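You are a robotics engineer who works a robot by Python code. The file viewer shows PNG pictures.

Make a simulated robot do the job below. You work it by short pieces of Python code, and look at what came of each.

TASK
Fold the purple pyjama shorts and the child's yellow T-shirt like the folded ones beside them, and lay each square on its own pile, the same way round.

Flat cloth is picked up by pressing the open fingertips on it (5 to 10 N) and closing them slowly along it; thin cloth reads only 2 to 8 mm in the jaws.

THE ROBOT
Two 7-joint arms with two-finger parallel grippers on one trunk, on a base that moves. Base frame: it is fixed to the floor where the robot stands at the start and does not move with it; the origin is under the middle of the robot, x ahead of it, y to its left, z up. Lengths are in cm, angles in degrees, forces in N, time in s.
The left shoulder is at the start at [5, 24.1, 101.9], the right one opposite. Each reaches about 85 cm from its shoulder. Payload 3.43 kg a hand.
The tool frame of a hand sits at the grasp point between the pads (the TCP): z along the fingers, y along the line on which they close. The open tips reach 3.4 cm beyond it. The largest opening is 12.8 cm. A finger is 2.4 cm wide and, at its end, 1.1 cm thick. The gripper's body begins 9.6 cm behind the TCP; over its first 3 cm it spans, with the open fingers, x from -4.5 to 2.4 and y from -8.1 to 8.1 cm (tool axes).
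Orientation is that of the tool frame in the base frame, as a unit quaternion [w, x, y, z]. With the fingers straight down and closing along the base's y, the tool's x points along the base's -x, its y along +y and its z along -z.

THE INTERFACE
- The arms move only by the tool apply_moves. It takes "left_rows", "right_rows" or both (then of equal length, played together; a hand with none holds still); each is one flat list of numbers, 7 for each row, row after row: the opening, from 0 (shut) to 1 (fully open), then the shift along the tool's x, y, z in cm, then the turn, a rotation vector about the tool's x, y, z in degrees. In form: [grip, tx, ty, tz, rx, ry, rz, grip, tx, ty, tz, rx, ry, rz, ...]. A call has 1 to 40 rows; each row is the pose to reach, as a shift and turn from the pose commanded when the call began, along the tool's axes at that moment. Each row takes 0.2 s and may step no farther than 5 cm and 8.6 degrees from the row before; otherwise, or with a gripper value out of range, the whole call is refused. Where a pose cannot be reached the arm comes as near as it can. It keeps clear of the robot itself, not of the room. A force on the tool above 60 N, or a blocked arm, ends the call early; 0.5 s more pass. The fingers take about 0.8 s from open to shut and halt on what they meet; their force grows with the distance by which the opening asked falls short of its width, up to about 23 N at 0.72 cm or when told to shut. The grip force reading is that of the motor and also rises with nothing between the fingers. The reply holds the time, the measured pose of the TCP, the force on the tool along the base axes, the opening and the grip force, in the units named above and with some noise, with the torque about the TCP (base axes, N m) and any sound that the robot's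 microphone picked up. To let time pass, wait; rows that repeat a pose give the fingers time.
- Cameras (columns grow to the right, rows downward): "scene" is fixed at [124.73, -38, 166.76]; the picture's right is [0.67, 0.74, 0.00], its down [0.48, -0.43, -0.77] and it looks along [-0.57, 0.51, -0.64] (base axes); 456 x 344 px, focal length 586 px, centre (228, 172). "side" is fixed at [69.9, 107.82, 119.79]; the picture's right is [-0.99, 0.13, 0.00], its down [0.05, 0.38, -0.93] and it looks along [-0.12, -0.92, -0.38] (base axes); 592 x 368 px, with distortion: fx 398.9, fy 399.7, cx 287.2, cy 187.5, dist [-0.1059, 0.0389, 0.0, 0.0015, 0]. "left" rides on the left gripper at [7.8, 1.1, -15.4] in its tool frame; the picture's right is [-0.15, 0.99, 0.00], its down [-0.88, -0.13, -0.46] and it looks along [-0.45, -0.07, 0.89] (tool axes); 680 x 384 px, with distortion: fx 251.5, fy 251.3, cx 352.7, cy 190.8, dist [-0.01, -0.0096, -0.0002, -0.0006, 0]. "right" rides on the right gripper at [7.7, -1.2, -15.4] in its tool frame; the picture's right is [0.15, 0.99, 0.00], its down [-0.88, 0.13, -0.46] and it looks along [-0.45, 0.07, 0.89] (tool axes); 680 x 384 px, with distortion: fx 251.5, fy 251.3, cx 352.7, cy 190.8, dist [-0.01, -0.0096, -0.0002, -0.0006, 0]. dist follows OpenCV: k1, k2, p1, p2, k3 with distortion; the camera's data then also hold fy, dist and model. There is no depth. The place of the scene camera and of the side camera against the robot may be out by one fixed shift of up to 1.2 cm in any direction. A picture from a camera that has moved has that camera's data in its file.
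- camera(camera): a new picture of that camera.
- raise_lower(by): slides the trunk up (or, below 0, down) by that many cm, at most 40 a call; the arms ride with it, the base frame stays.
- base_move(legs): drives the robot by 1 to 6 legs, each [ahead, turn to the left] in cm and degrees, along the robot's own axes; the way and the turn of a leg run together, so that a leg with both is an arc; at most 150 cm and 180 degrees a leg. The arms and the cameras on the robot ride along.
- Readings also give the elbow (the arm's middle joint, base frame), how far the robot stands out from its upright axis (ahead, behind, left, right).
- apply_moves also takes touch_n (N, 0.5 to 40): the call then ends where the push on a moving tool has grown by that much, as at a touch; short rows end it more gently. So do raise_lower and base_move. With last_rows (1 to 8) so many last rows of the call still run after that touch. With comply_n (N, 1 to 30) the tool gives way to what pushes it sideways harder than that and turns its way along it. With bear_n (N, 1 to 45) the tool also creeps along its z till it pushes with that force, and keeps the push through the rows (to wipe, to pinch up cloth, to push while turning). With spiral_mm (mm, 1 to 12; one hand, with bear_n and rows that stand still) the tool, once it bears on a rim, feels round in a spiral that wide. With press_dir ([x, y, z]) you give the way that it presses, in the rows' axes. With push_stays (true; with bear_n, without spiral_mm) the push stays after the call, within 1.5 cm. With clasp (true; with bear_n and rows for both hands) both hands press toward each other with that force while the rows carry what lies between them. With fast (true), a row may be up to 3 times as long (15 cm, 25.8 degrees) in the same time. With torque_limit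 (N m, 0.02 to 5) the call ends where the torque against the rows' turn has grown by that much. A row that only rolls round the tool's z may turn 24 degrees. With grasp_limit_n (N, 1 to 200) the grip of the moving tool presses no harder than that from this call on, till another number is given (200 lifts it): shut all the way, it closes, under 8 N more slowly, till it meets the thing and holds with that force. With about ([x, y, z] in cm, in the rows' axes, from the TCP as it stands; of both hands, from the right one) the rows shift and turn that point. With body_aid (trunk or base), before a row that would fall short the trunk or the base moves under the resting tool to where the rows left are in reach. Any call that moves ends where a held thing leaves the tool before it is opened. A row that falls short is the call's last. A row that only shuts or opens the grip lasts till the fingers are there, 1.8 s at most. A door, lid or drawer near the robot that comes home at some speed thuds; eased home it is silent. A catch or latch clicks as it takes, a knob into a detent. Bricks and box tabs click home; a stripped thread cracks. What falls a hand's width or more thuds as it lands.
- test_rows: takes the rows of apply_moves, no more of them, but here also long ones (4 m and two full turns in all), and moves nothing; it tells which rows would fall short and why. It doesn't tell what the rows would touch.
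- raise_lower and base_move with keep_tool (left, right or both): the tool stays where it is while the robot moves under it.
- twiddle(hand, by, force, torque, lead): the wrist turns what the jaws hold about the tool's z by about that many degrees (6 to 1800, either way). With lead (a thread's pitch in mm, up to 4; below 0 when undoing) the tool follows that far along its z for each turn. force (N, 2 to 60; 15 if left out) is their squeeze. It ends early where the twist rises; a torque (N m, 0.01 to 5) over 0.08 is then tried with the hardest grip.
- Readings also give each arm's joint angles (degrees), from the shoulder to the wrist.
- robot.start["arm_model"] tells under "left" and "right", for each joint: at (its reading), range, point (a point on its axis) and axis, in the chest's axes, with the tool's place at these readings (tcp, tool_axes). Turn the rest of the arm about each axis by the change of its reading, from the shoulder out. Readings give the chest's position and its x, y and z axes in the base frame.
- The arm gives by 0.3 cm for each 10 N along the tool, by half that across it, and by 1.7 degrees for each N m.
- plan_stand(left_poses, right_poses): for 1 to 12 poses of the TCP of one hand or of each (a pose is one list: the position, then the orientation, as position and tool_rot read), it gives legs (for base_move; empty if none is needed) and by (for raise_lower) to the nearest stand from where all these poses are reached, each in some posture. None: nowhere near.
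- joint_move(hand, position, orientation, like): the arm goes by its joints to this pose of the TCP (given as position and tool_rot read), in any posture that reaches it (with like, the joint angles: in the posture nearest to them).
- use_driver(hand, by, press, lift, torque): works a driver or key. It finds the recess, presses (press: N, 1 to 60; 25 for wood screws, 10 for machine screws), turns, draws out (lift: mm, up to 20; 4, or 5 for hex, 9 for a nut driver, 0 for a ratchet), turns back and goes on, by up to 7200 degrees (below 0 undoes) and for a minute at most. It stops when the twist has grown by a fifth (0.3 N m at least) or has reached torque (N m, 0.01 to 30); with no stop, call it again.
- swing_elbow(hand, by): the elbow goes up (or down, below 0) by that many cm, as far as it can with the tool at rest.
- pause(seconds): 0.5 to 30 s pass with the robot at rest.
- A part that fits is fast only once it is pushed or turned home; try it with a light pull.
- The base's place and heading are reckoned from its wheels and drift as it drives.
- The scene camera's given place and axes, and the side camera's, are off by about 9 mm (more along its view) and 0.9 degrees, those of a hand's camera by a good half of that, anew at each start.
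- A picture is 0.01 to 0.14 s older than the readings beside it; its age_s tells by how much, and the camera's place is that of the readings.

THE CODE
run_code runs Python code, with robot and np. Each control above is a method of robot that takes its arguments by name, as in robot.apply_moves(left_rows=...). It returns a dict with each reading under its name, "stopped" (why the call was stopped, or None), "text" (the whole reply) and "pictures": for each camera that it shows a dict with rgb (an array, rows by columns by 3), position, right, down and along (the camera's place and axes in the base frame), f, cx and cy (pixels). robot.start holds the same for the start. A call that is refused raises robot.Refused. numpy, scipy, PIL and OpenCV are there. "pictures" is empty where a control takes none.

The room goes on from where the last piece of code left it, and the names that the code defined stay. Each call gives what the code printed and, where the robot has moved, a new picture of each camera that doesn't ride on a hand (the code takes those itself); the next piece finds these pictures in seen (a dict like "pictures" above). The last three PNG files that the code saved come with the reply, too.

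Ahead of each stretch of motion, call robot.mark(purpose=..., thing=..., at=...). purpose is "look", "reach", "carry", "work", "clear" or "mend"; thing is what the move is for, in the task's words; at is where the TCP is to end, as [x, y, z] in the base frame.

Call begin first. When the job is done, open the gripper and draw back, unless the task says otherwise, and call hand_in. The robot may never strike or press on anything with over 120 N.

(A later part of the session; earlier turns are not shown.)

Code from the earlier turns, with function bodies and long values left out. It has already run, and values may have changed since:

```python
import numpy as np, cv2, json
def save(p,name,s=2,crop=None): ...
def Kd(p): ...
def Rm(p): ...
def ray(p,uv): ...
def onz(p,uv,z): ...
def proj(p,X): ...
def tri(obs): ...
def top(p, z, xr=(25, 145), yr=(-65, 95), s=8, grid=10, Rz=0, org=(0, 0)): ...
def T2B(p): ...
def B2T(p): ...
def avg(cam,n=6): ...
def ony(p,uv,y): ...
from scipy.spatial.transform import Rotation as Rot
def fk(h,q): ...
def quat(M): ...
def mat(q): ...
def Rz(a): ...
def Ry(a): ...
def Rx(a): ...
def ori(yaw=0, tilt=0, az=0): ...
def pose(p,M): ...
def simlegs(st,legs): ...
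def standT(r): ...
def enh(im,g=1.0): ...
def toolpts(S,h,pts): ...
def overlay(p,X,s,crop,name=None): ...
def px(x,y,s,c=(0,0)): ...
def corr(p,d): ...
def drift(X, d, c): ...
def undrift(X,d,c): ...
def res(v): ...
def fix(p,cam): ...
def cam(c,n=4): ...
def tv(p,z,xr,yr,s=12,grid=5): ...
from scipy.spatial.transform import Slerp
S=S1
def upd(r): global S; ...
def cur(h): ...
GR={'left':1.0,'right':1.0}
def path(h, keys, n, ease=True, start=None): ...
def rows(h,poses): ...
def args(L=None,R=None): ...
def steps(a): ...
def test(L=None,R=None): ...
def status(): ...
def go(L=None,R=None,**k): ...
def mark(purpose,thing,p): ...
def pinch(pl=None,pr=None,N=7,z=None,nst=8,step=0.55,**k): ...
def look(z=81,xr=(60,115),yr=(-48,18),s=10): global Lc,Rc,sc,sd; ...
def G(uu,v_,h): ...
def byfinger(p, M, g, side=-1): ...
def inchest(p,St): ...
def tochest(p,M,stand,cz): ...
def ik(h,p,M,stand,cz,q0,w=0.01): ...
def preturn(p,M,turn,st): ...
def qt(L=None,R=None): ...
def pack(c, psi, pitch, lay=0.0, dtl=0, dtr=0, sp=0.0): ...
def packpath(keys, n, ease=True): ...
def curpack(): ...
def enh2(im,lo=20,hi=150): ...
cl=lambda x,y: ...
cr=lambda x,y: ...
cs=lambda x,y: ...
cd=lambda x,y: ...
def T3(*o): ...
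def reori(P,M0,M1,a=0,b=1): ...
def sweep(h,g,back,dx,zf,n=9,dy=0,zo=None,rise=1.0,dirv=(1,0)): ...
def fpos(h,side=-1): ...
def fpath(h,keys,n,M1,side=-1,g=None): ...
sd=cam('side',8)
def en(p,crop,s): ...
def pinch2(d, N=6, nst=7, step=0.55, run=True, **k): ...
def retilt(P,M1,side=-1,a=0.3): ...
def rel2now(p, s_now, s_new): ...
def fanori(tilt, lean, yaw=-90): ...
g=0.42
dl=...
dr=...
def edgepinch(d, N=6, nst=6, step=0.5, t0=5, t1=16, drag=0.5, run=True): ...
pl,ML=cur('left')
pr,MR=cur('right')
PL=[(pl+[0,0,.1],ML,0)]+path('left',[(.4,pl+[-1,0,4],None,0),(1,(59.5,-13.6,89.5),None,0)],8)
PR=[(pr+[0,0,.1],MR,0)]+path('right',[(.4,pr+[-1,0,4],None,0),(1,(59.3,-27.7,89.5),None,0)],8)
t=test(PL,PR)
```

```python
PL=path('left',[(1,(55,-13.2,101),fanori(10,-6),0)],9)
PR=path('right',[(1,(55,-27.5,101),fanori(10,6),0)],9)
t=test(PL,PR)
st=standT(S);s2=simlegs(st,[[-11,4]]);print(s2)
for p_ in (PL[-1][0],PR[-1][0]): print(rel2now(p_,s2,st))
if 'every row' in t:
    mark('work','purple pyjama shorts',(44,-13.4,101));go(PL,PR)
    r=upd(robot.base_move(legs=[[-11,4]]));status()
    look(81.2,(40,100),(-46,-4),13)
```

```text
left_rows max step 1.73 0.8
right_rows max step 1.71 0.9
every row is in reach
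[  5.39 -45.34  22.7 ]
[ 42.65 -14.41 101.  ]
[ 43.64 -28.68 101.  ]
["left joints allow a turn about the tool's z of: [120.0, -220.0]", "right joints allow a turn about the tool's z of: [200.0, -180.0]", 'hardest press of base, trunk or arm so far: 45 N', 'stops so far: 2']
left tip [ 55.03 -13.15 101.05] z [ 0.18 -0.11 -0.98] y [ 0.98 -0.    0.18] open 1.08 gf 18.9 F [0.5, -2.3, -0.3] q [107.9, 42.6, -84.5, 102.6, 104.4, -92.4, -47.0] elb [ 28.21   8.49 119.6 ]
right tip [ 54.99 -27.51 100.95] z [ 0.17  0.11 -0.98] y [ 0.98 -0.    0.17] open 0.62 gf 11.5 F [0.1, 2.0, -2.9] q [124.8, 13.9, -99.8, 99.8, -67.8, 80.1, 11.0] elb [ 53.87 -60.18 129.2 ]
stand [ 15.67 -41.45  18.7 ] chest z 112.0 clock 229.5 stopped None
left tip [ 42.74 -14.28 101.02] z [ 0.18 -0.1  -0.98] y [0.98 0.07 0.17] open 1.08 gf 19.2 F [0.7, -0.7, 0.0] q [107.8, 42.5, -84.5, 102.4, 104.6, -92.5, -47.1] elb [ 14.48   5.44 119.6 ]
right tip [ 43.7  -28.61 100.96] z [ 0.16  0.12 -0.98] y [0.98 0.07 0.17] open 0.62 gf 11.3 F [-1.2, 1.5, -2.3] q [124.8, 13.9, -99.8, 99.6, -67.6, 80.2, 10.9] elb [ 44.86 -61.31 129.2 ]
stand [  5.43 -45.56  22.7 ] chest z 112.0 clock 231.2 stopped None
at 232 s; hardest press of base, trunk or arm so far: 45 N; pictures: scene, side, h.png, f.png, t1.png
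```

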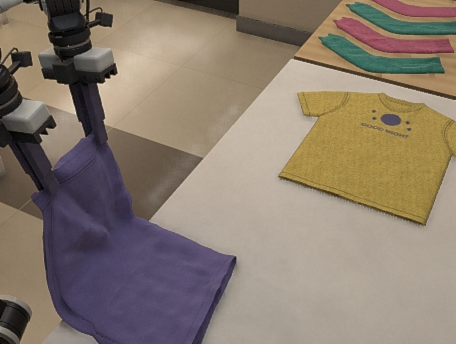

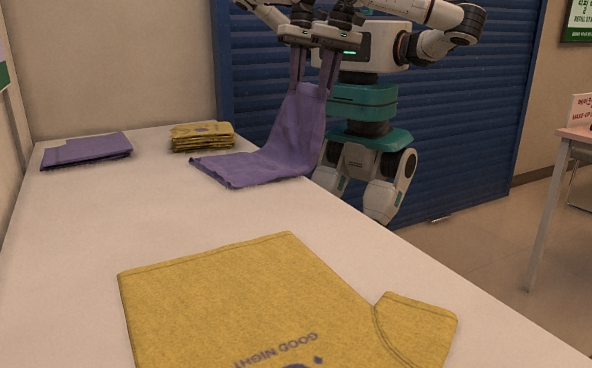

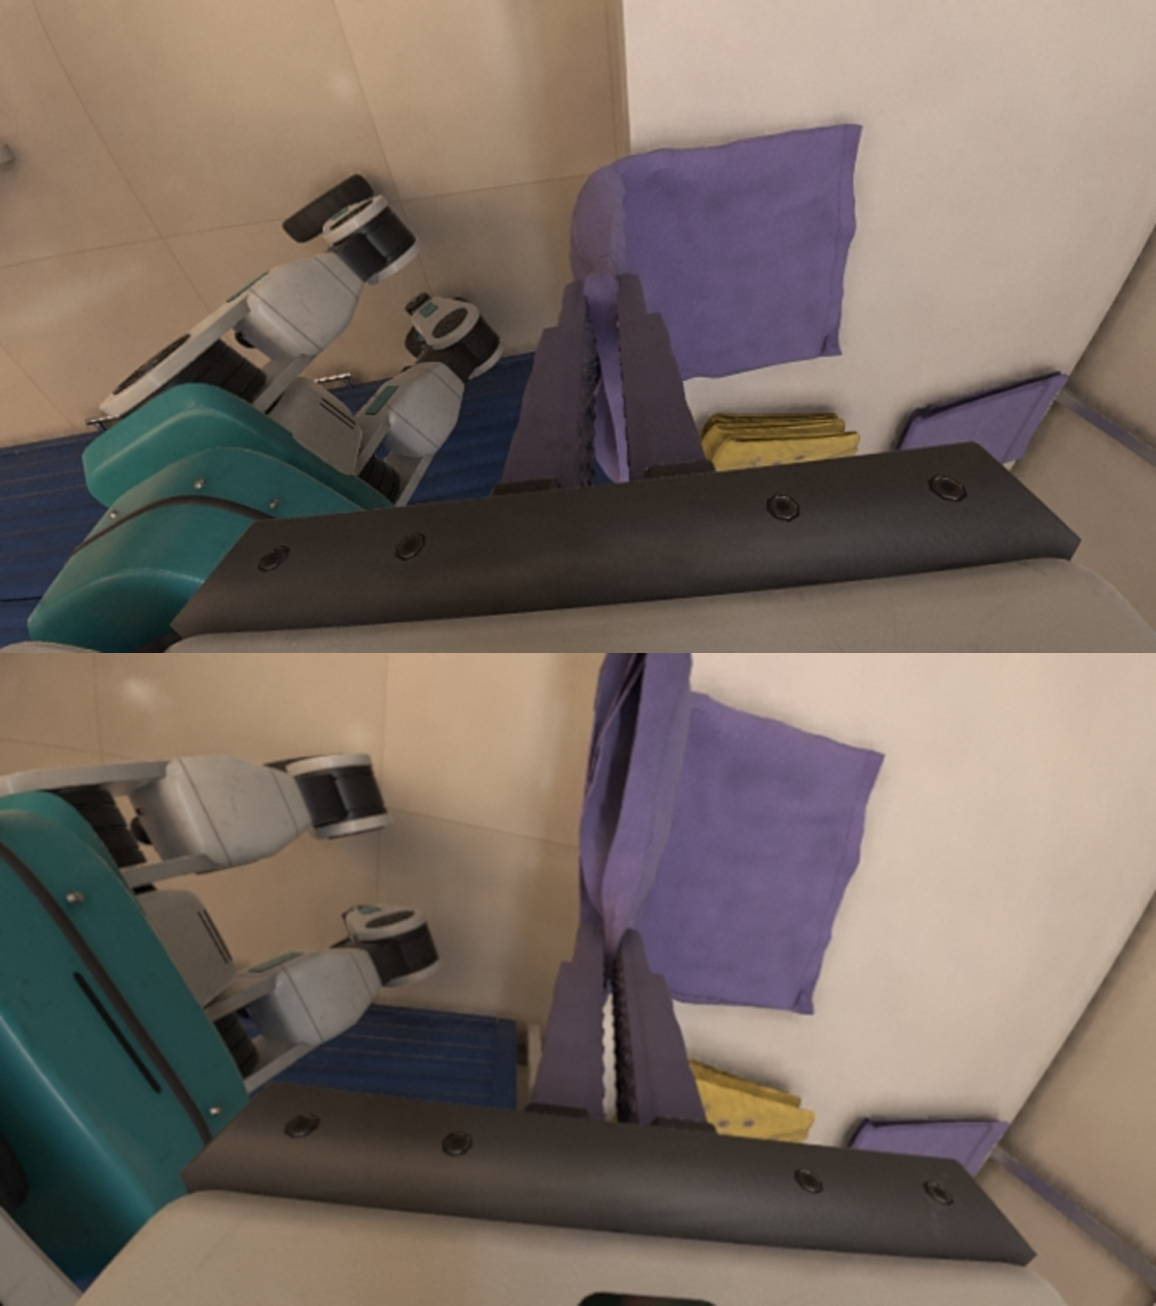

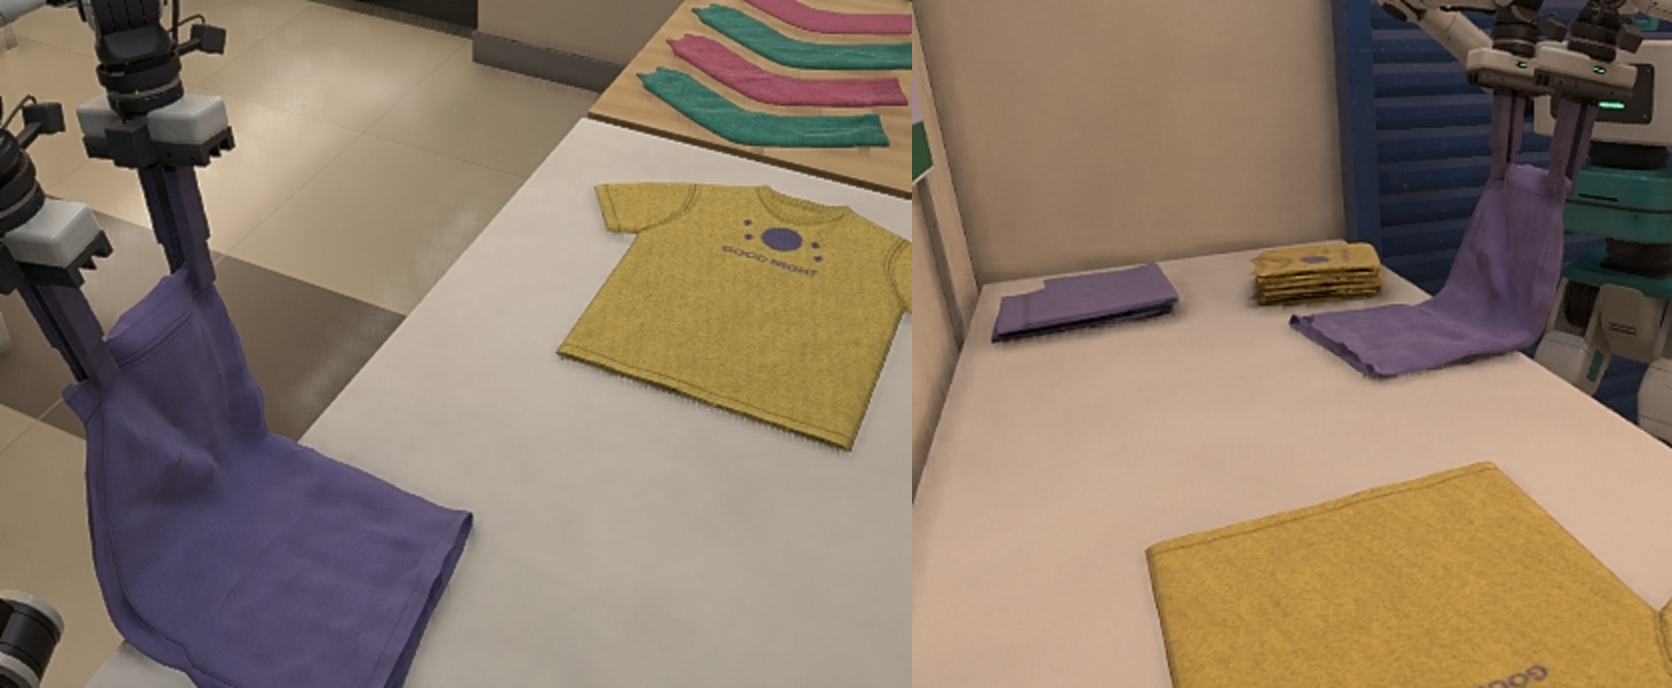

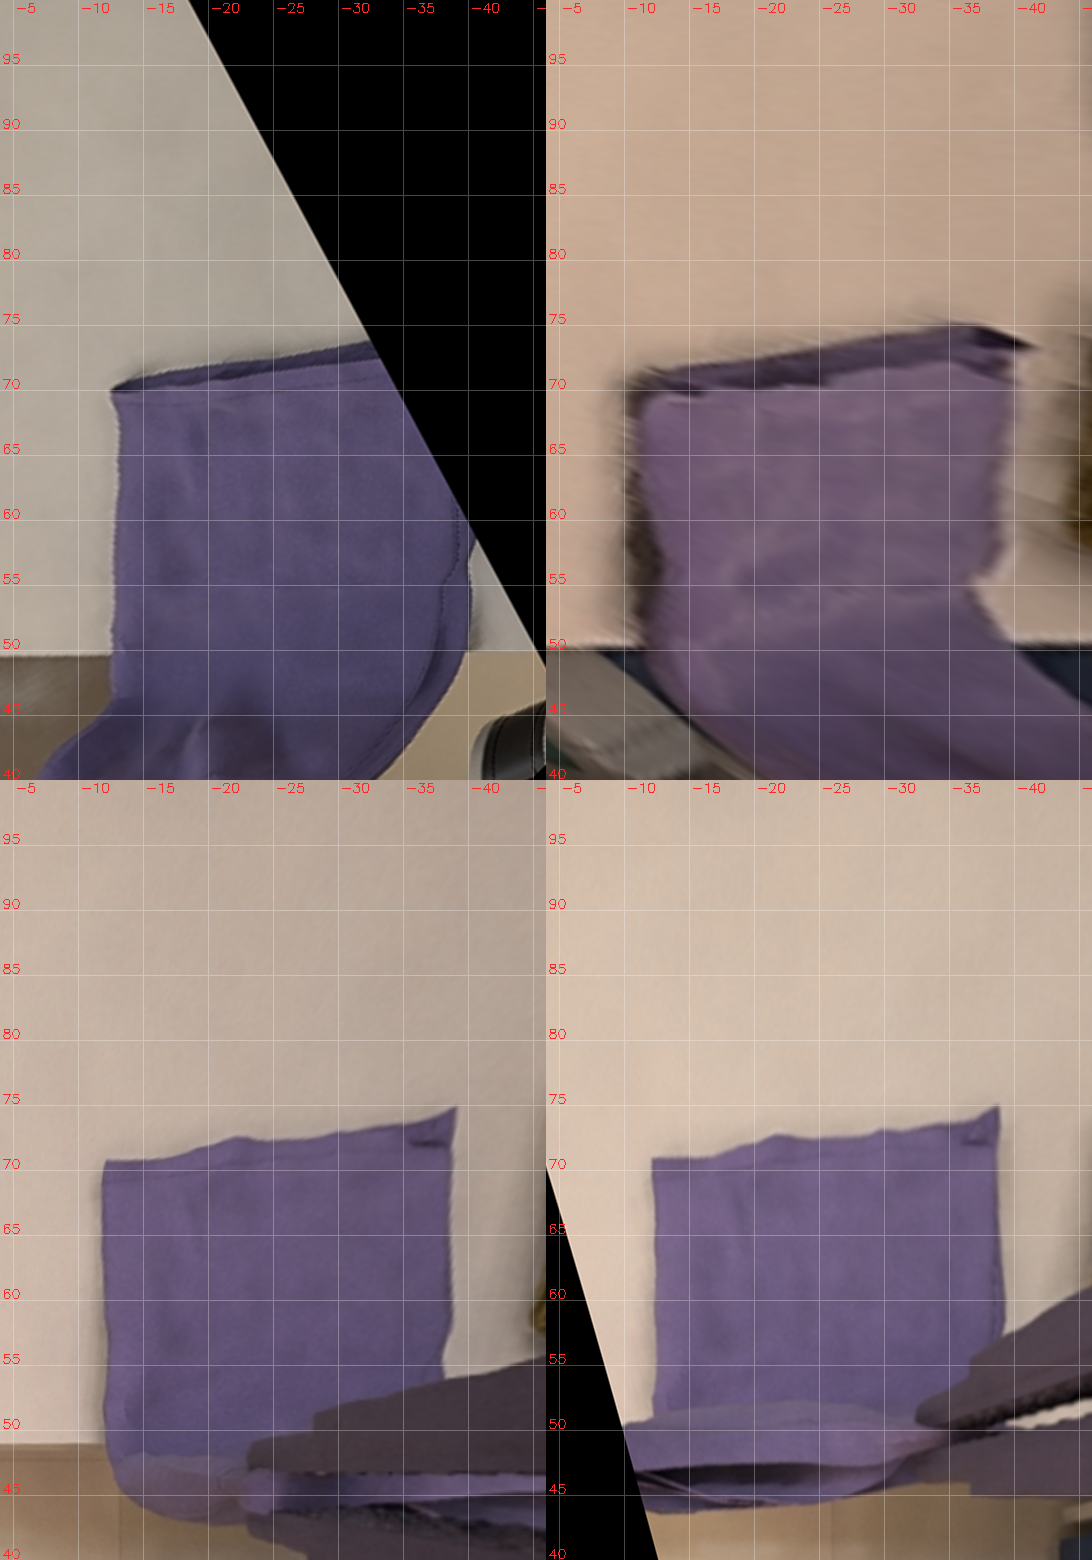

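```python
st=standT(S);lg=[[9,-4]];s2=simlegs(st,lg);print(s2)
for h in('left','right'): print(rel2now(cur(h)[0],s2,st))
mark('work','purple pyjama shorts',(74.5,-11.3,82.4))
r=upd(robot.base_move(legs=lg));status()
yw=-90+7.2
PL=path('left',[(.3,(60,-13.0,100),None,0),(.55,(67,-12.2,95.3),None,0),(.8,(72.3,-11.6,88.3),None,0),(1,(74.4,-11.3,82.9),None,0)],15)
PR=path('right',[(.3,(61.5,-26.9,100),None,0),(.55,(68.6,-26.1,95.3),None,0),(.8,(74,-25.5,88.3),None,0),(1,(76.15,-25.2,82.9),None,0)],15)
PL=reori(PL,cur('left')[1],fanori(16,-6,yw));PR=reori(PR,cur('right')[1],fanori(16,6,yw))
t=test(PL,PR)
if 'every row' in t:
    go(PL,PR)
    look(81.8,(42,92),(-46,-2),15)
```

```text
[ 13.85 -42.38  18.7 ]
[ 53.25 -13.78 101.02]
[ 53.21 -28.14 100.96]
left tip [ 53.38 -13.68 101.04] z [ 0.17 -0.11 -0.98] y [ 0.98 -0.    0.17] open 1.08 gf 18.7 F [0.0, -0.7, 1.1] q [107.8, 42.5, -84.5, 102.4, 104.7, -92.5, -47.1] elb [ 26.52   7.92 119.6 ]
right tip [ 53.35 -28.06 100.95] z [ 0.17  0.11 -0.98] y [ 0.99 -0.    0.17] open 0.62 gf 11.2 F [-1.9, 0.5, -2.6] q [124.8, 13.9, -99.8, 99.6, -67.6, 80.2, 10.9] elb [ 52.21 -60.65 129.1 ]
stand [ 14.01 -42.4   18.5 ] chest z 112.0 clock 233.3 stopped None
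left_rows max step 2.94 0.6
right_rows max step 2.93 0.6
every row is in reach
["left joints allow a turn about the tool's z of: [100.0, -230.0]", "right joints allow a turn about the tool's z of: [200.0, -140.0]", 'hardest press of base, trunk or arm so far: 45 N', 'stops so far: 2']
left tip [ 74.39 -11.36  82.88] z [ 0.29 -0.07 -0.96] y [0.95 0.12 0.28] open 1.08 gf 18.8 F [0.2, 0.3, 2.1] q [87.8, 16.0, -92.9, 53.2, 88.9, -68.8, -64.8] elb [ 37.66  -1.91 110.7 ]
right tip [ 76.11 -25.21  82.91] z [ 0.26  0.14 -0.96] y [0.95 0.12 0.28] open 0.62 gf 11.4 F [-1.8, 0.7, -1.0] q [96.9, 6.7, -110.9, 59.1, -85.6, 63.9, -26.0] elb [ 56.35 -55.33 115.  ]
stand [ 14.04 -42.39  18.5 ] chest z 111.97 clock 236.9 stopped None
at 237 s; hardest press of base, trunk or arm so far: 45 N; pictures: scene, side, h.png, f.png, t1.png
```

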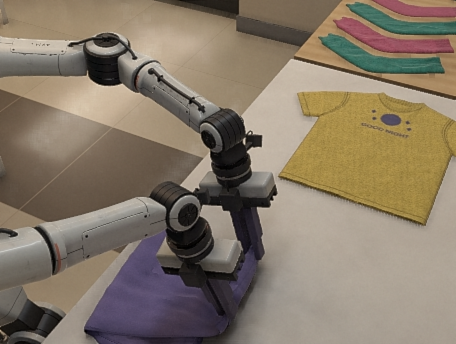

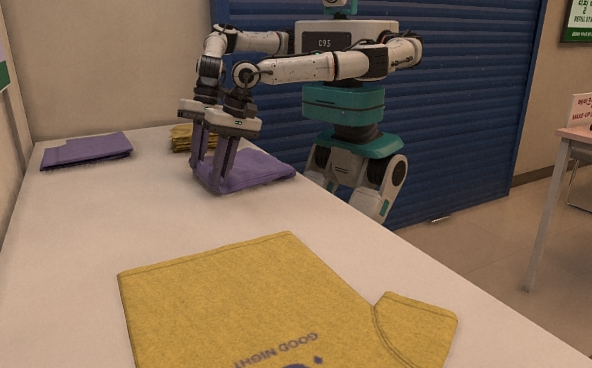

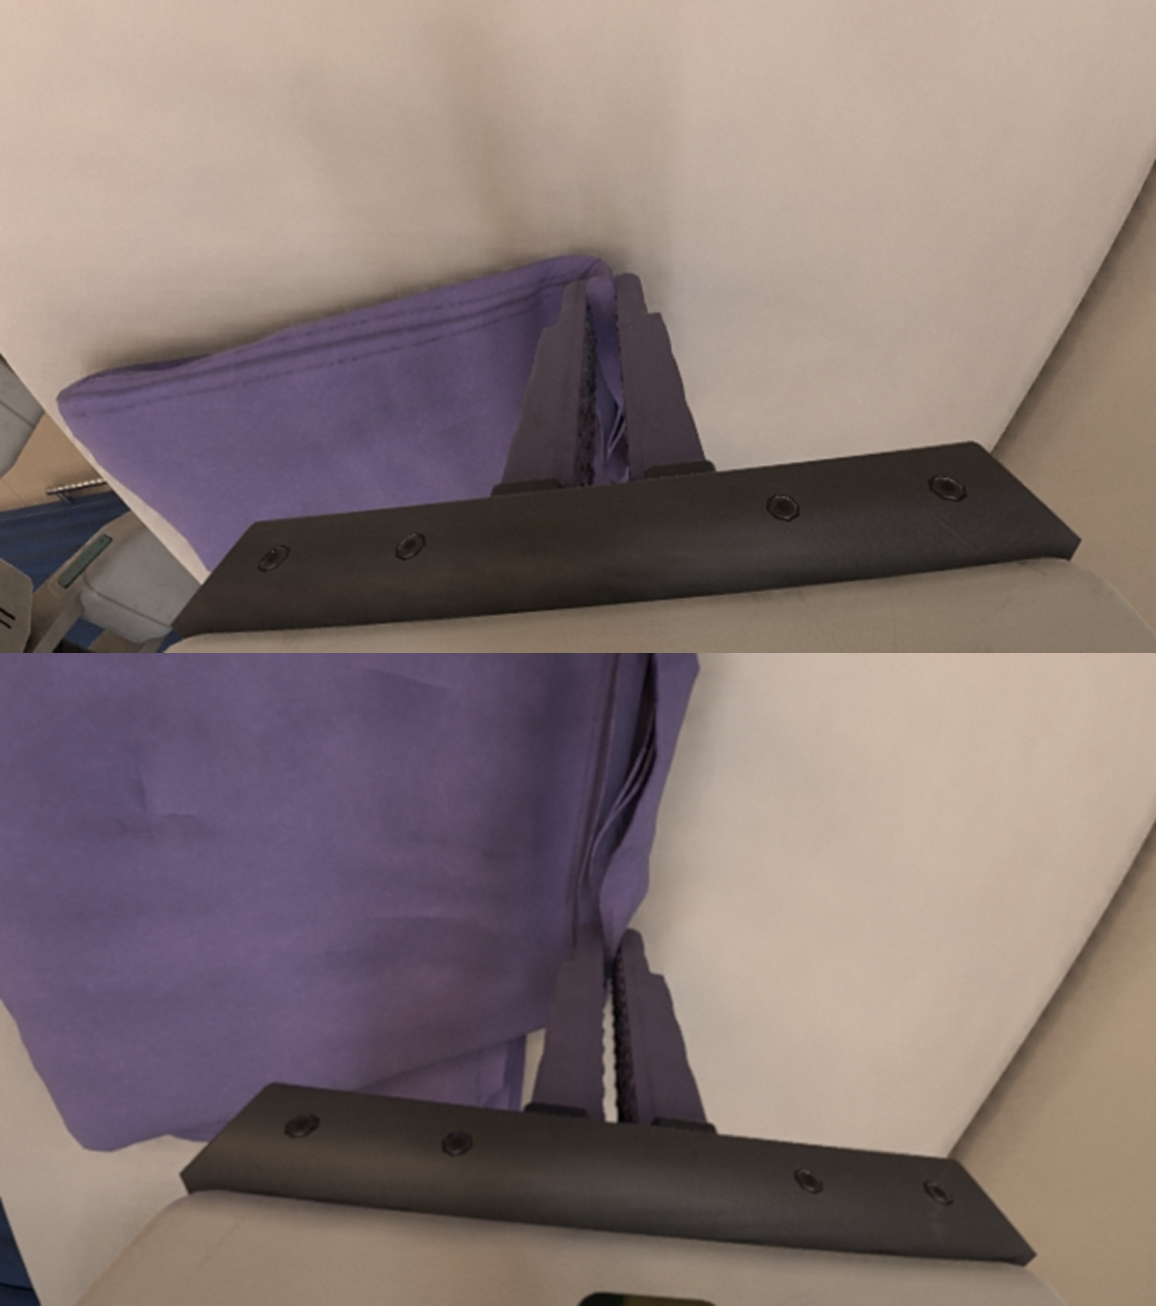

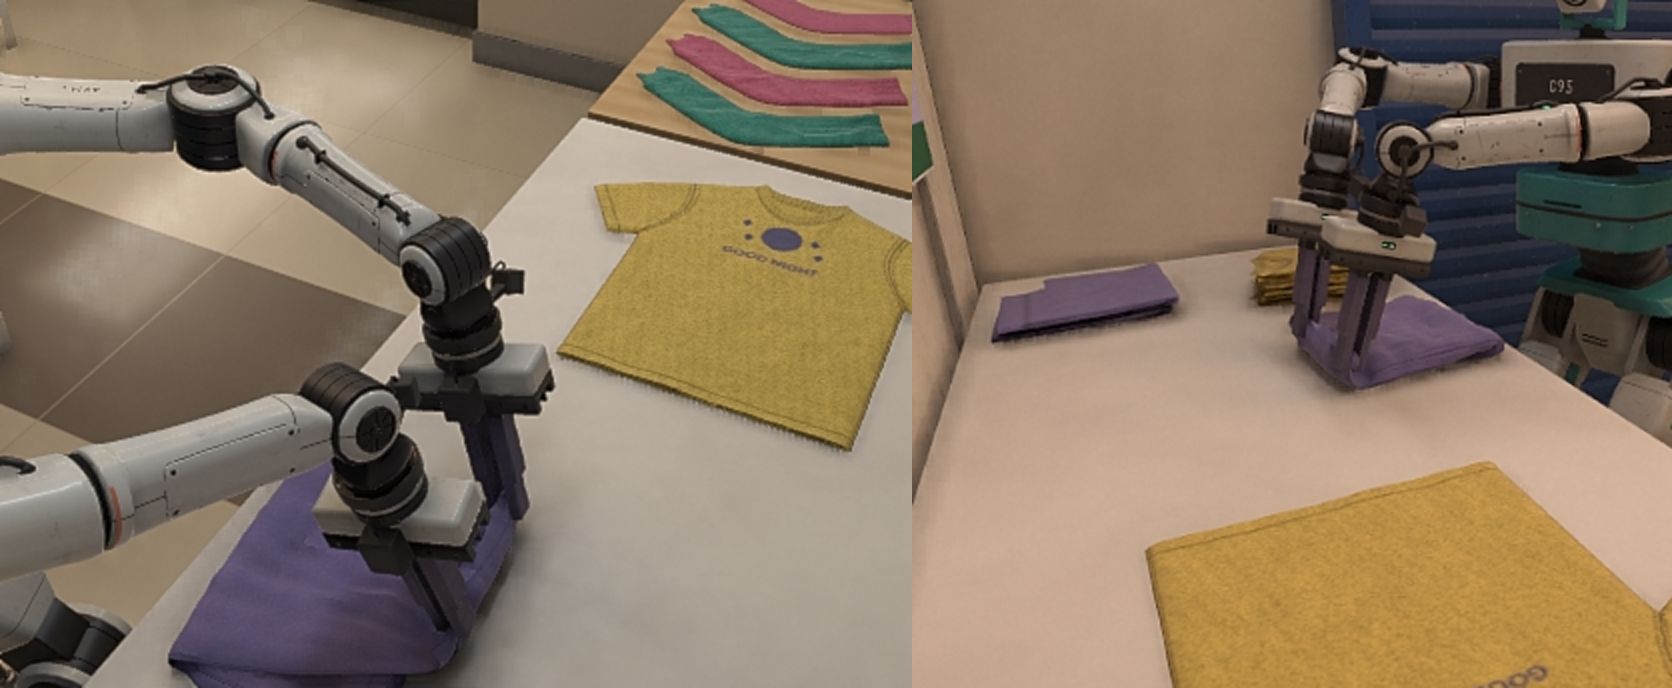

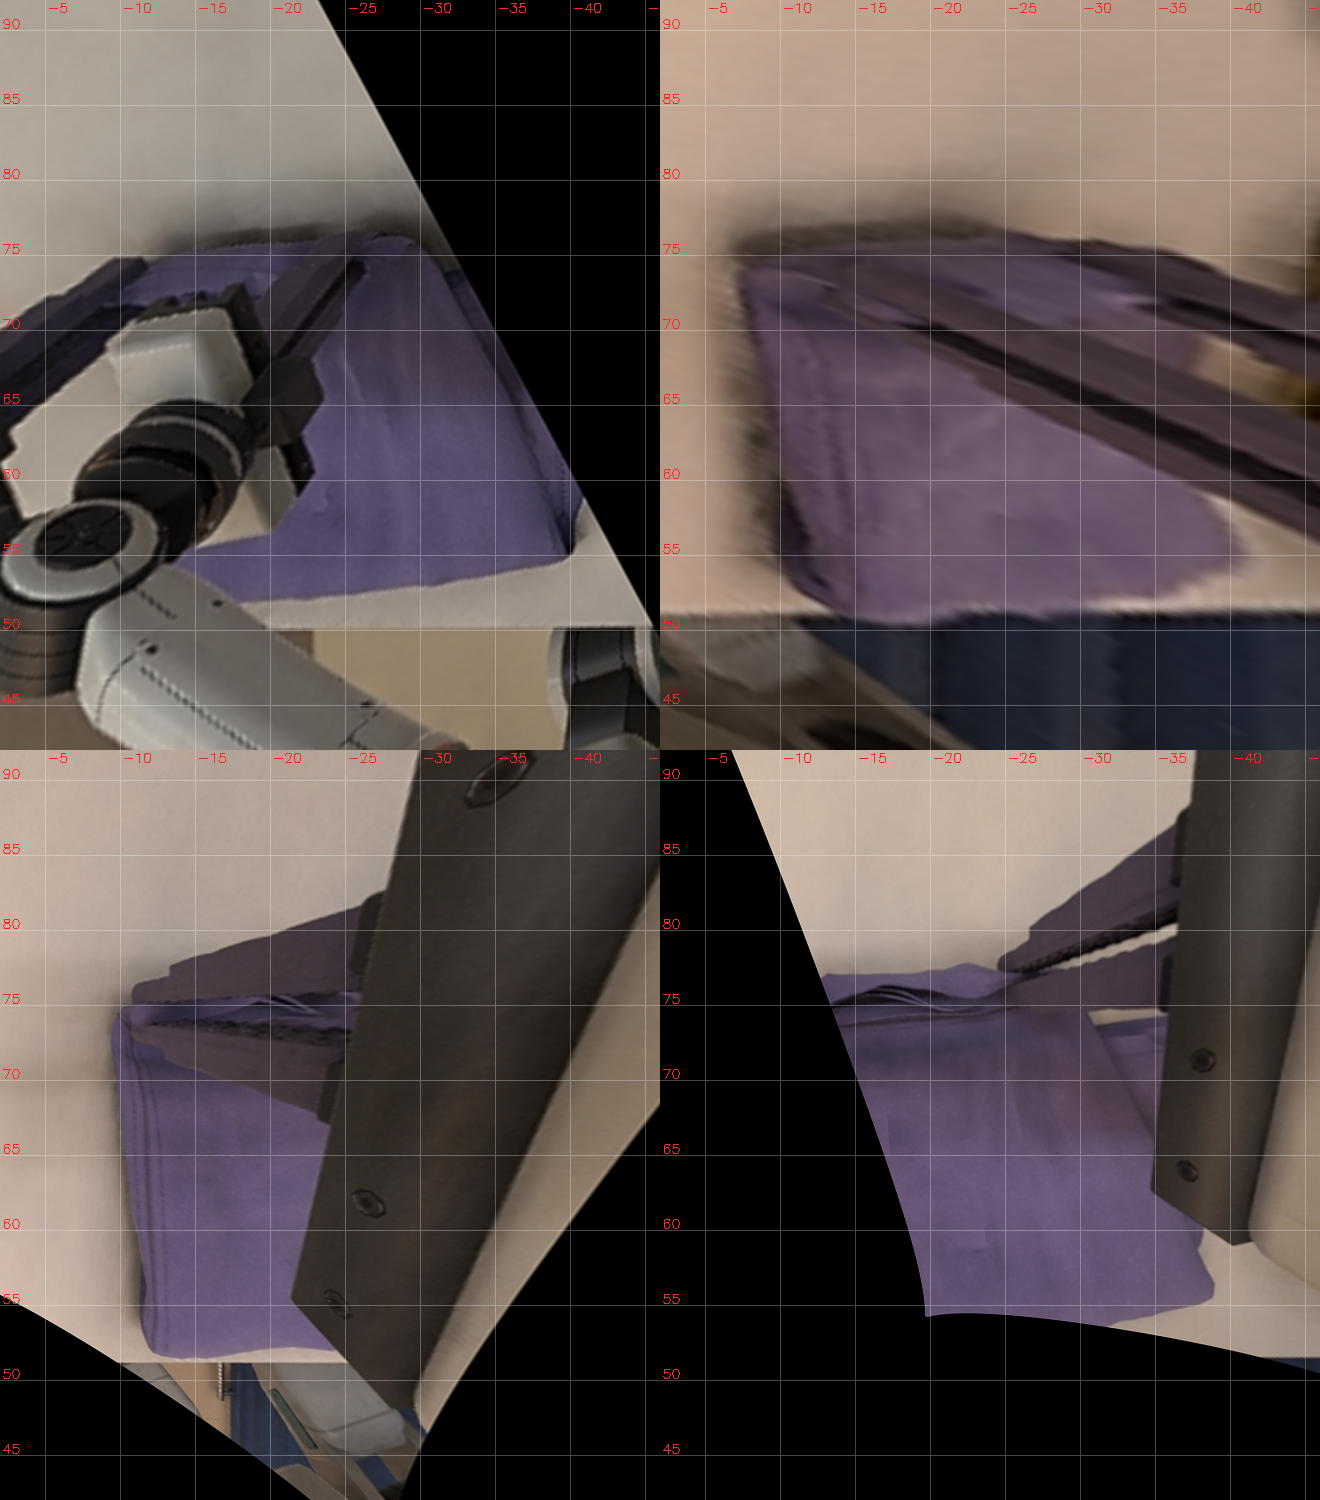

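```python
def release_sweep(h,lean,yaw,t0,t1,dx,zlow,g=0.33,n=9,rise=2.5):
    p,M=cur(h);dv=Rz(yaw+90)@np.array([1.,0,0]);g0=S[h+'_opening']/12.8
    f0=p-g0*6.4*M[:,1];out=[]
    for i in range(3):
        u_=(i+1)/3;gi=g0+(g-g0)*u_;f=f0.copy();f[2]=f0[2]+(zlow+1.1*np.sin(np.radians(t0))-f0[2])*u_**2
        out.append((byfinger(f,M,gi),M,gi))
    for i in range(n):
        u_=(i+1)/n;t=t0+(t1-t0)*u_;Mi=fanori(t,lean,yaw);f=f0+dv*dx*u_
        f[2]=zlow+1.1*np.sin(np.radians(t))+rise*max(0,u_-.75)/.25
        out.append((byfinger(f,Mi,g),Mi,g))
    return out
SL=release_sweep('left',-6,yw,16,30,6.5,81.6);SR=release_sweep('right',6,yw,16,30,6.5,81.6)
t=test(SL,SR)
if 'every row' in t:
    mark('work','purple pyjama shorts',SL[-1][0]);go(SL,SR)
    look(81.8,(42,92),(-46,-2),15)
    save(sd,'f.png',8,(160,130,310,220))
```

```text
left_rows max step 1.3 1.6
right_rows max step 1.3 1.6
every row is in reach
["left joints allow a turn about the tool's z of: [100.0, -240.0]", "right joints allow a turn about the tool's z of: [200.0, -140.0]", 'hardest press of base, trunk or arm so far: 45 N', 'stops so far: 2']
left tip [ 82.11 -10.37  85.6 ] z [ 0.51 -0.04 -0.86] y [0.86 0.11 0.5 ] open 4.28 gf 0.0 F [0.2, -1.6, 0.0] q [86.9, 11.1, -90.5, 43.3, 83.4, -56.9, -69.3] elb [ 38.84  -4.24 110.4 ]
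right tip [ 84.12 -24.21  85.74] z [ 0.48  0.17 -0.86] y [0.86 0.11 0.5 ] open 4.22 gf 0.0 F [-1.7, -0.7, 0.1] q [97.9, 3.4, -115.7, 51.1, -92.3, 55.1, -26.3] elb [ 55.78 -53.64 115.5 ]
stand [ 14.04 -42.39  18.5 ] chest z 112.07 clock 240.4 stopped None
at 240 s; hardest press of base, trunk or arm so far: 45 N; pictures: scene, side, h.png, t1.png, f.png
```

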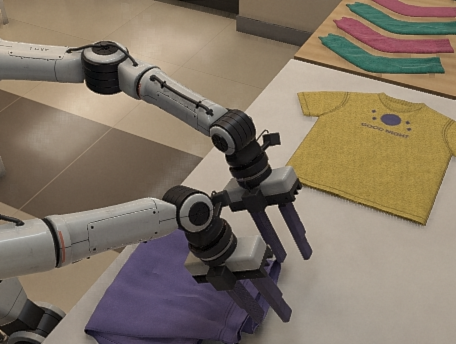

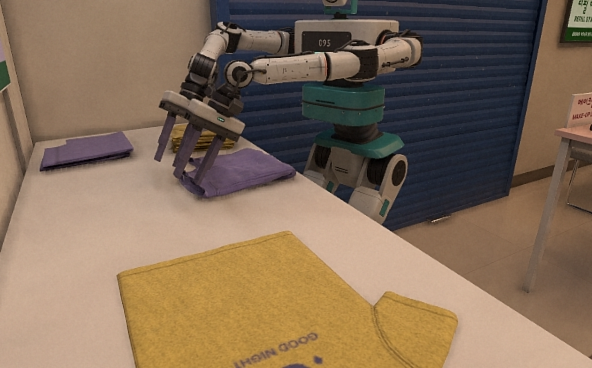

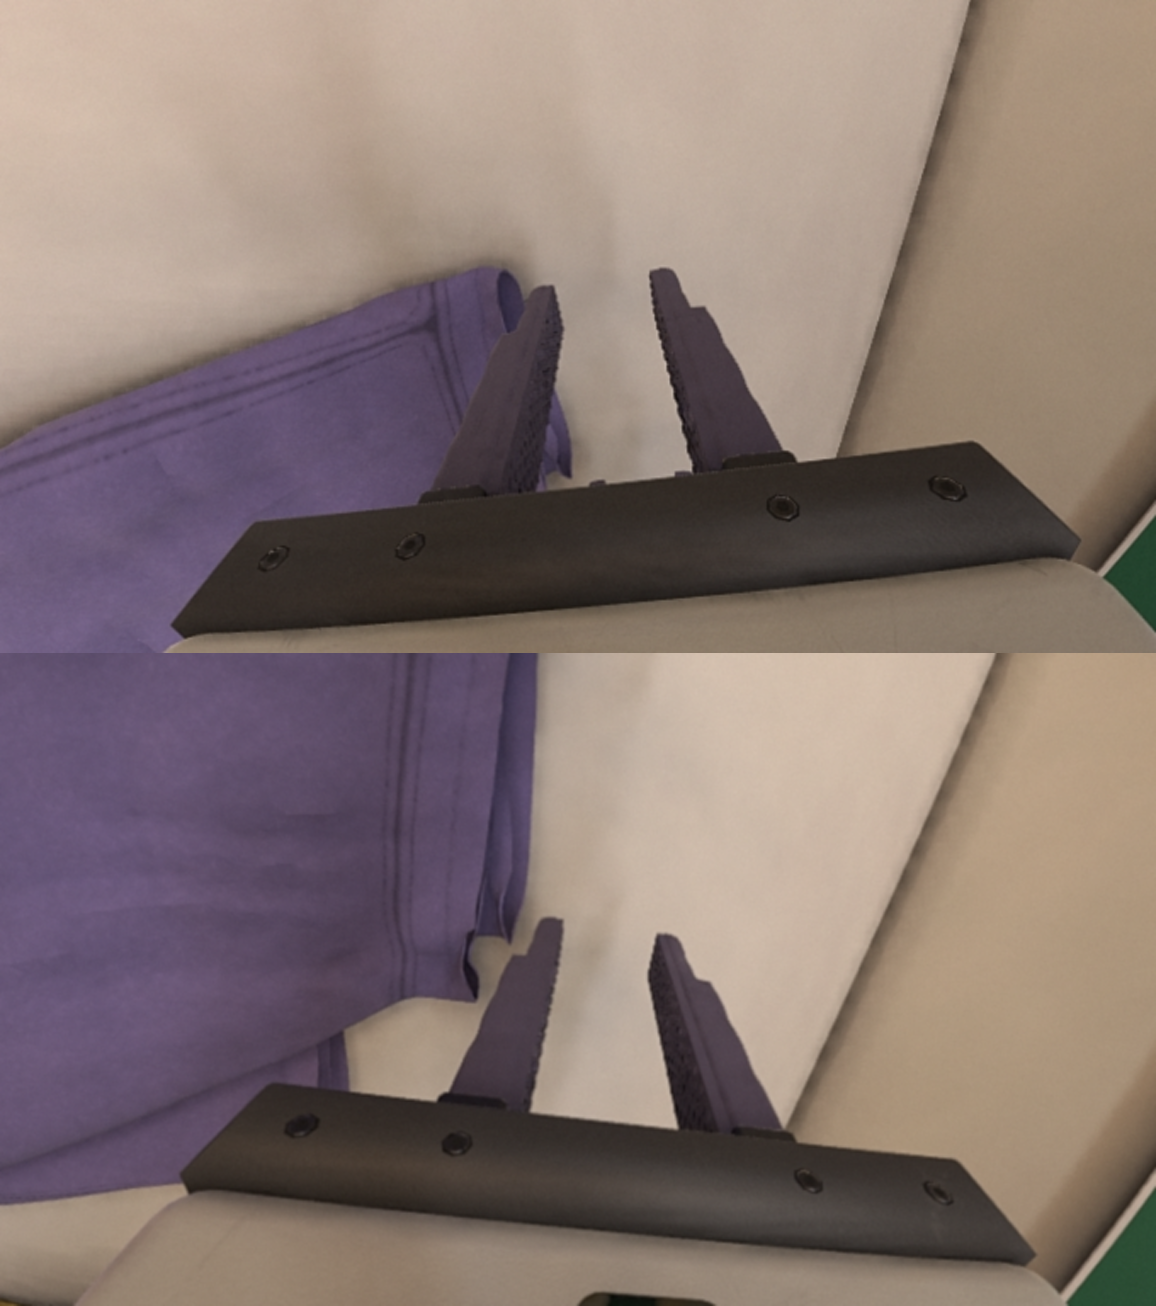

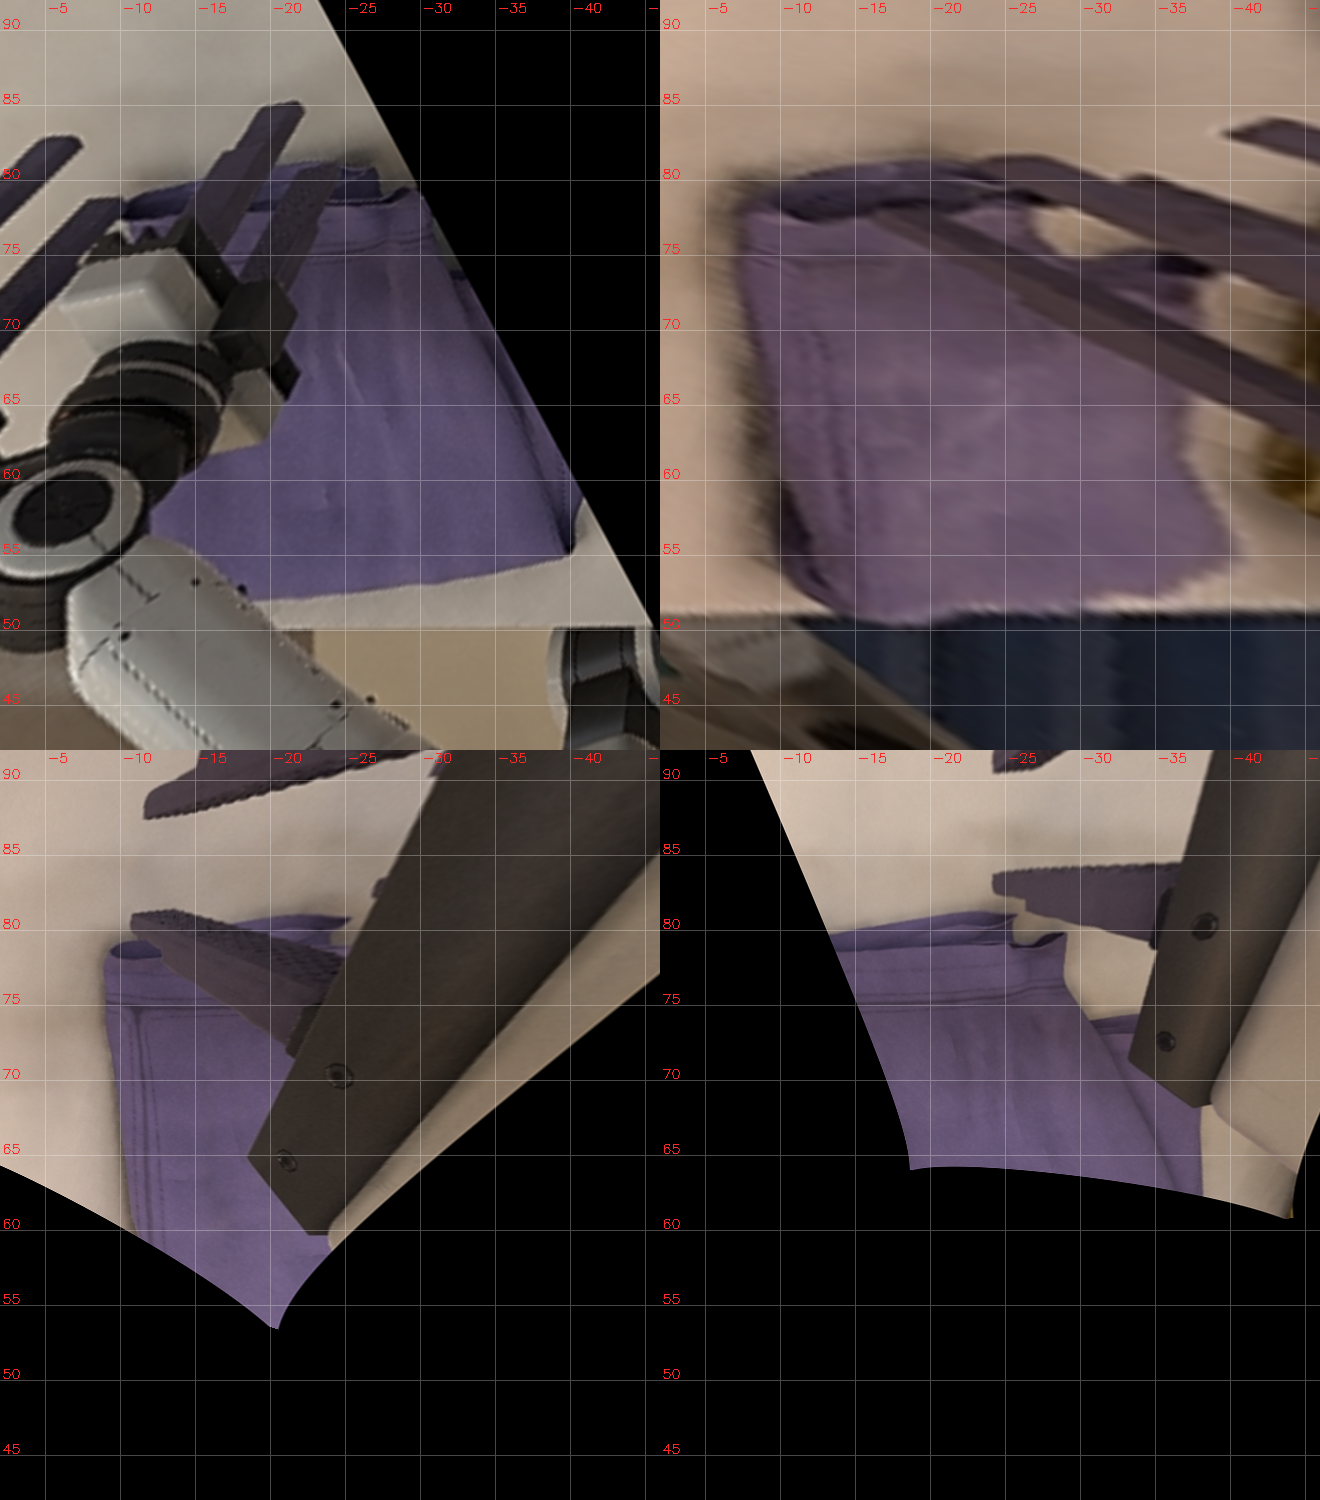

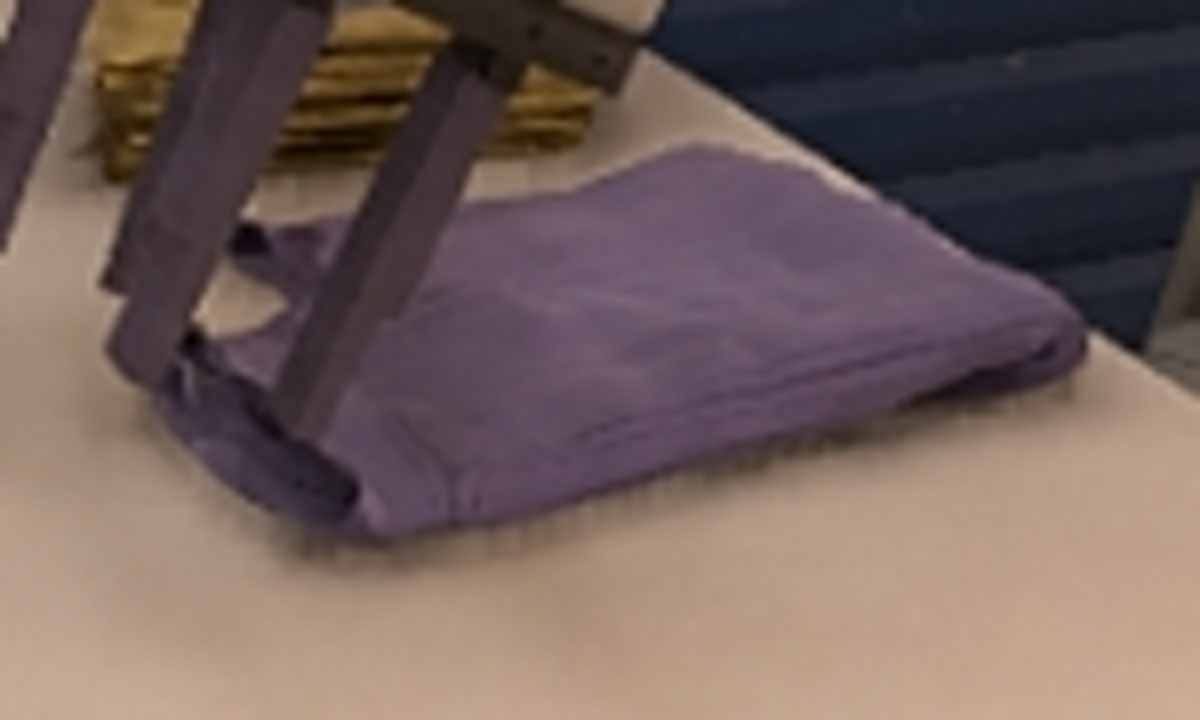

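```python
def chain(h,keys,q0,n=6,verbose=True):
    # keys: (tip, M, stand, cz)
    q=np.array(q0,float);res=[]
    for a_,b_ in zip(keys[:-1],keys[1:]):
        sl=Slerp([0,1],Rot.from_matrix([a_[1],b_[1]]))
        for i in range(1,n+1):
            u_=i/n;p=np.array(a_[0])*(1-u_)+np.array(b_[0])*u_;st_=np.array(a_[2])*(1-u_)+np.array(b_[2])*u_;cz=a_[3]*(1-u_)+b_[3]*u_
            q,e,el=ik(h,p,sl(u_).as_matrix(),st_,cz,q)
        res.append((q,e,el))
        if verbose: print(' ',h,np.round(b_[0],0),q,e,el)
    return res
st=standT(S);sC=simlegs(st,[[-12.5,0]]);print(sC)
for lean,sP in((-12,(36,-41,-9)),(-18,(36,-40,-9))):
  print('lean',lean,sP)
  for h,y0,y1 in(('left',-14,-55.8),('right',-36.4,-78.3)):
    p0,M0=cur(h)
    keys=[(p0,M0,st,112),((54+(3 if h=='right' else 0),y0,81),fanori(2,lean,-83),sC,112),((49.5,y0,81),fanori(45,lean),sC,112),((56,y0,112),fanori(45,lean),sC,112),
          ((92,y1,114),fanori(50,lean),sP,112),((113,y1,109),fanori(70,lean),sP,112),((95,y1,85),fanori(45,lean),sP,112),((87,y1,90),fanori(45,lean),sP,112)]
    chain(h,keys,S[h+'_joint angles'])
```

```text
[  2.19 -46.35  18.5 ]
lean -12 (36, -41, -9)
  left [ 54 -14  81] [ 85.  24. -90.  58.  98. -80. -69.] 0.0 [ 23.  -2. 109.]
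  left [ 50. -14.  81.] [ 69.  60. -88. 113.  50. -37. -45.] 0.01 [  7.   8. 106.]
  left [ 56 -14 112] [102.  45. -73.  93.  89. -70. -62.] 0.01 [ 14.   5. 118.]
  left [ 92. -56. 114.] [115.   7. -83.  89.  65. -88.  -4.] 0.01 [ 73. -21. 125.]
  left [113. -56. 109.] [101.   2. -98.  60.  37. -55.  -9.] 0.0 [ 75. -24. 118.]
  left [ 95. -56.  85.] [  87.    7. -102.   89.   40.  -71.   10.] 0.0 [ 76. -21. 110.]
  left [ 87. -56.  90.] [ 93.   6. -99. 105.  44. -84.  18.] 0.0 [ 76. -21. 113.]
  right [ 57. -36.  81.] [  97.    2. -115.   58.  -77.   83.  -26.] 0.0 [ 44. -57. 115.]
  right [ 50. -36.  81.] [ 106.  -10. -128.  100. -108.   85.   46.] 0.0 [ 40. -52. 119.]
  right [ 56. -36. 112.] [ 134.    4. -108.   86.  -89.   97.    5.] 0.0 [ 36. -61. 133.]
  right [ 92. -78. 114.] [ 136.   51. -113.  105. -104.   69.  -38.] 0.01 [ 48. -91. 126.]
  right [113. -78. 109.] [ 110.   31. -114.   70. -136.   39.  -19.] 0.0 [ 61. -84. 121.]
  right [ 95. -78.  85.] [ 103.   47. -124.  103. -139.   52.  -12.] 0.0 [ 56. -90. 116.]
  right [ 87. -78.  90.] [ 113.   60. -124.  123. -137.   62.  -14.] 0.0 [ 49. -94. 118.]
lean -18 (36, -40, -9)
  left [ 54 -14  81] [ 83.  26. -87.  56. 101. -79. -74.] 0.0 [ 23.  -2. 109.]
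  left [ 50. -14.  81.] [ 67.  61. -85. 109.  65. -31. -61.] 0.01 [  6.   8. 105.]
  left [ 56 -14 112] [100.  47. -71.  90.  95. -68. -70.] 0.01 [ 14.   5. 117.]
  left [ 92. -56. 114.] [113.  10. -82.  92.  64. -82.  -5.] 0.0 [ 73. -18. 124.]
  left [113. -56. 109.] [100.   5. -96.  62.  37. -50. -11.] 0.0 [ 75. -21. 117.]
  left [ 95. -56.  85.] [  85.   10. -100.   91.   36.  -65.    9.] 0.0 [ 76. -18. 109.]
  left [ 87. -56.  90.] [ 90.  10. -97. 107.  39. -80.  16.] 0.0 [ 76. -18. 112.]
  right [ 57. -36.  81.] [  95.   -4. -116.   50.  -79.   89.  -28.] 0.0 [ 43. -54. 114.]
  right [ 50. -36.  81.] [ 104.  -13. -127.   92. -104.   90.   42.] 0.0 [ 40. -50. 118.]
  right [ 56. -36. 112.] [ 131.   -1. -108.   79.  -90.  103.    4.] 0.0 [ 36. -58. 132.]
  right [ 92. -78. 114.] [ 134.   49. -112.  105. -108.   75.  -34.] 0.01 [ 50. -89. 127.]
  right [113. -78. 109.] [ 109.   28. -114.   68. -139.   46.  -16.] 0.0 [ 62. -82. 120.]
  right [ 95. -78.  85.] [ 103.   43. -124.  102. -140.   59.   -9.] 0.0 [ 57. -88. 116.]
  right [ 87. -78.  90.] [ 113.   55. -125.  123. -139.   68.   -9.] 0.0 [ 51. -92. 118.]
at 240 s; hardest press of base, trunk or arm so far: 45 N; pictures: none, as the robot has not moved
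```

```python
LEAN=-14;g=0.58
st=standT(S);lg=[[-12.5,0]];sC=simlegs(st,lg)
Mp=fanori(2,LEAN,-83)
tl=byfinger((56.7,-12.2,90),Mp,g,+1);tr=byfinger((59.9,-34.4,90),Mp,g,+1)
PL=path('left',[(.3,(79.5,-10,90.5),None,None),(1,rel2now(tl,st,sC),None,g)],10)
PR=path('right',[(.3,(81,-25.5,90.5),None,None),(1,rel2now(tr,st,sC),None,g)],10)
PL=reori(PL,cur('left')[1],Mp);PR=reori(PR,cur('right')[1],Mp,0.15,1)
print(PL[-1][0],PR[-1][0])
t=test(PL,PR)
if 'every row' in t:
    mark('reach','purple pyjama shorts',(53,-14,81.5));go(PL,PR)
    r=upd(robot.base_move(legs=lg));status()
    look(82,(42,88),(-46,-2),15)
```

```text
[64.87 -8.69 89.87] [ 68.07 -30.89  89.87]
left_rows max step 2.46 2.9
right_rows max step 2.17 4.0
every row is in reach
["left joints allow a turn about the tool's z of: [100.0, -240.0]", "right joints allow a turn about the tool's z of: [210.0, -140.0]", 'hardest press of base, trunk or arm so far: 45 N', 'stops so far: 2']
left tip [64.82 -8.66 89.95] z [ 0.06 -0.23 -0.97] y [0.99 0.12 0.03] open 7.47 gf 0.2 F [-0.3, 0.8, -0.8] q [91.7, 27.9, -84.9, 61.4, 100.6, -88.9, -67.9] elb [ 33.79   3.3  113.  ]
right tip [ 68.03 -30.85  89.86] z [ 0.07 -0.23 -0.97] y [0.99 0.12 0.04] open 7.41 gf 0.1 F [-1.1, 1.4, -2.3] q [105.1, -0.3, -110.9, 55.7, -73.8, 93.5, -26.1] elb [ 54.46 -52.   119.3 ]
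stand [ 14.04 -42.39  18.5 ] chest z 111.94 clock 242.9 stopped None
left tip [ 53.13 -12.67  90.  ] z [ 0.06 -0.23 -0.97] y [0.99 0.12 0.03] open 7.47 gf 0.1 F [-0.7, -2.1, -1.2] q [91.8, 27.8, -84.9, 61.2, 100.7, -89.0, -68.0] elb [ 22.12  -0.8  113.  ]
right tip [ 56.35 -34.9   89.88] z [ 0.07 -0.23 -0.97] y [0.99 0.12 0.04] open 7.41 gf 0.0 F [-2.1, 2.6, -1.4] q [105.1, -0.2, -110.9, 55.7, -73.8, 93.5, -26.2] elb [ 42.7  -56.07 119.3 ]
stand [  2.09 -46.28  18.4 ] chest z 111.94 clock 244.4 stopped None
at 244 s; hardest press of base, trunk or arm so far: 45 N; pictures: scene, side, h.png, f.png, t1.png
```

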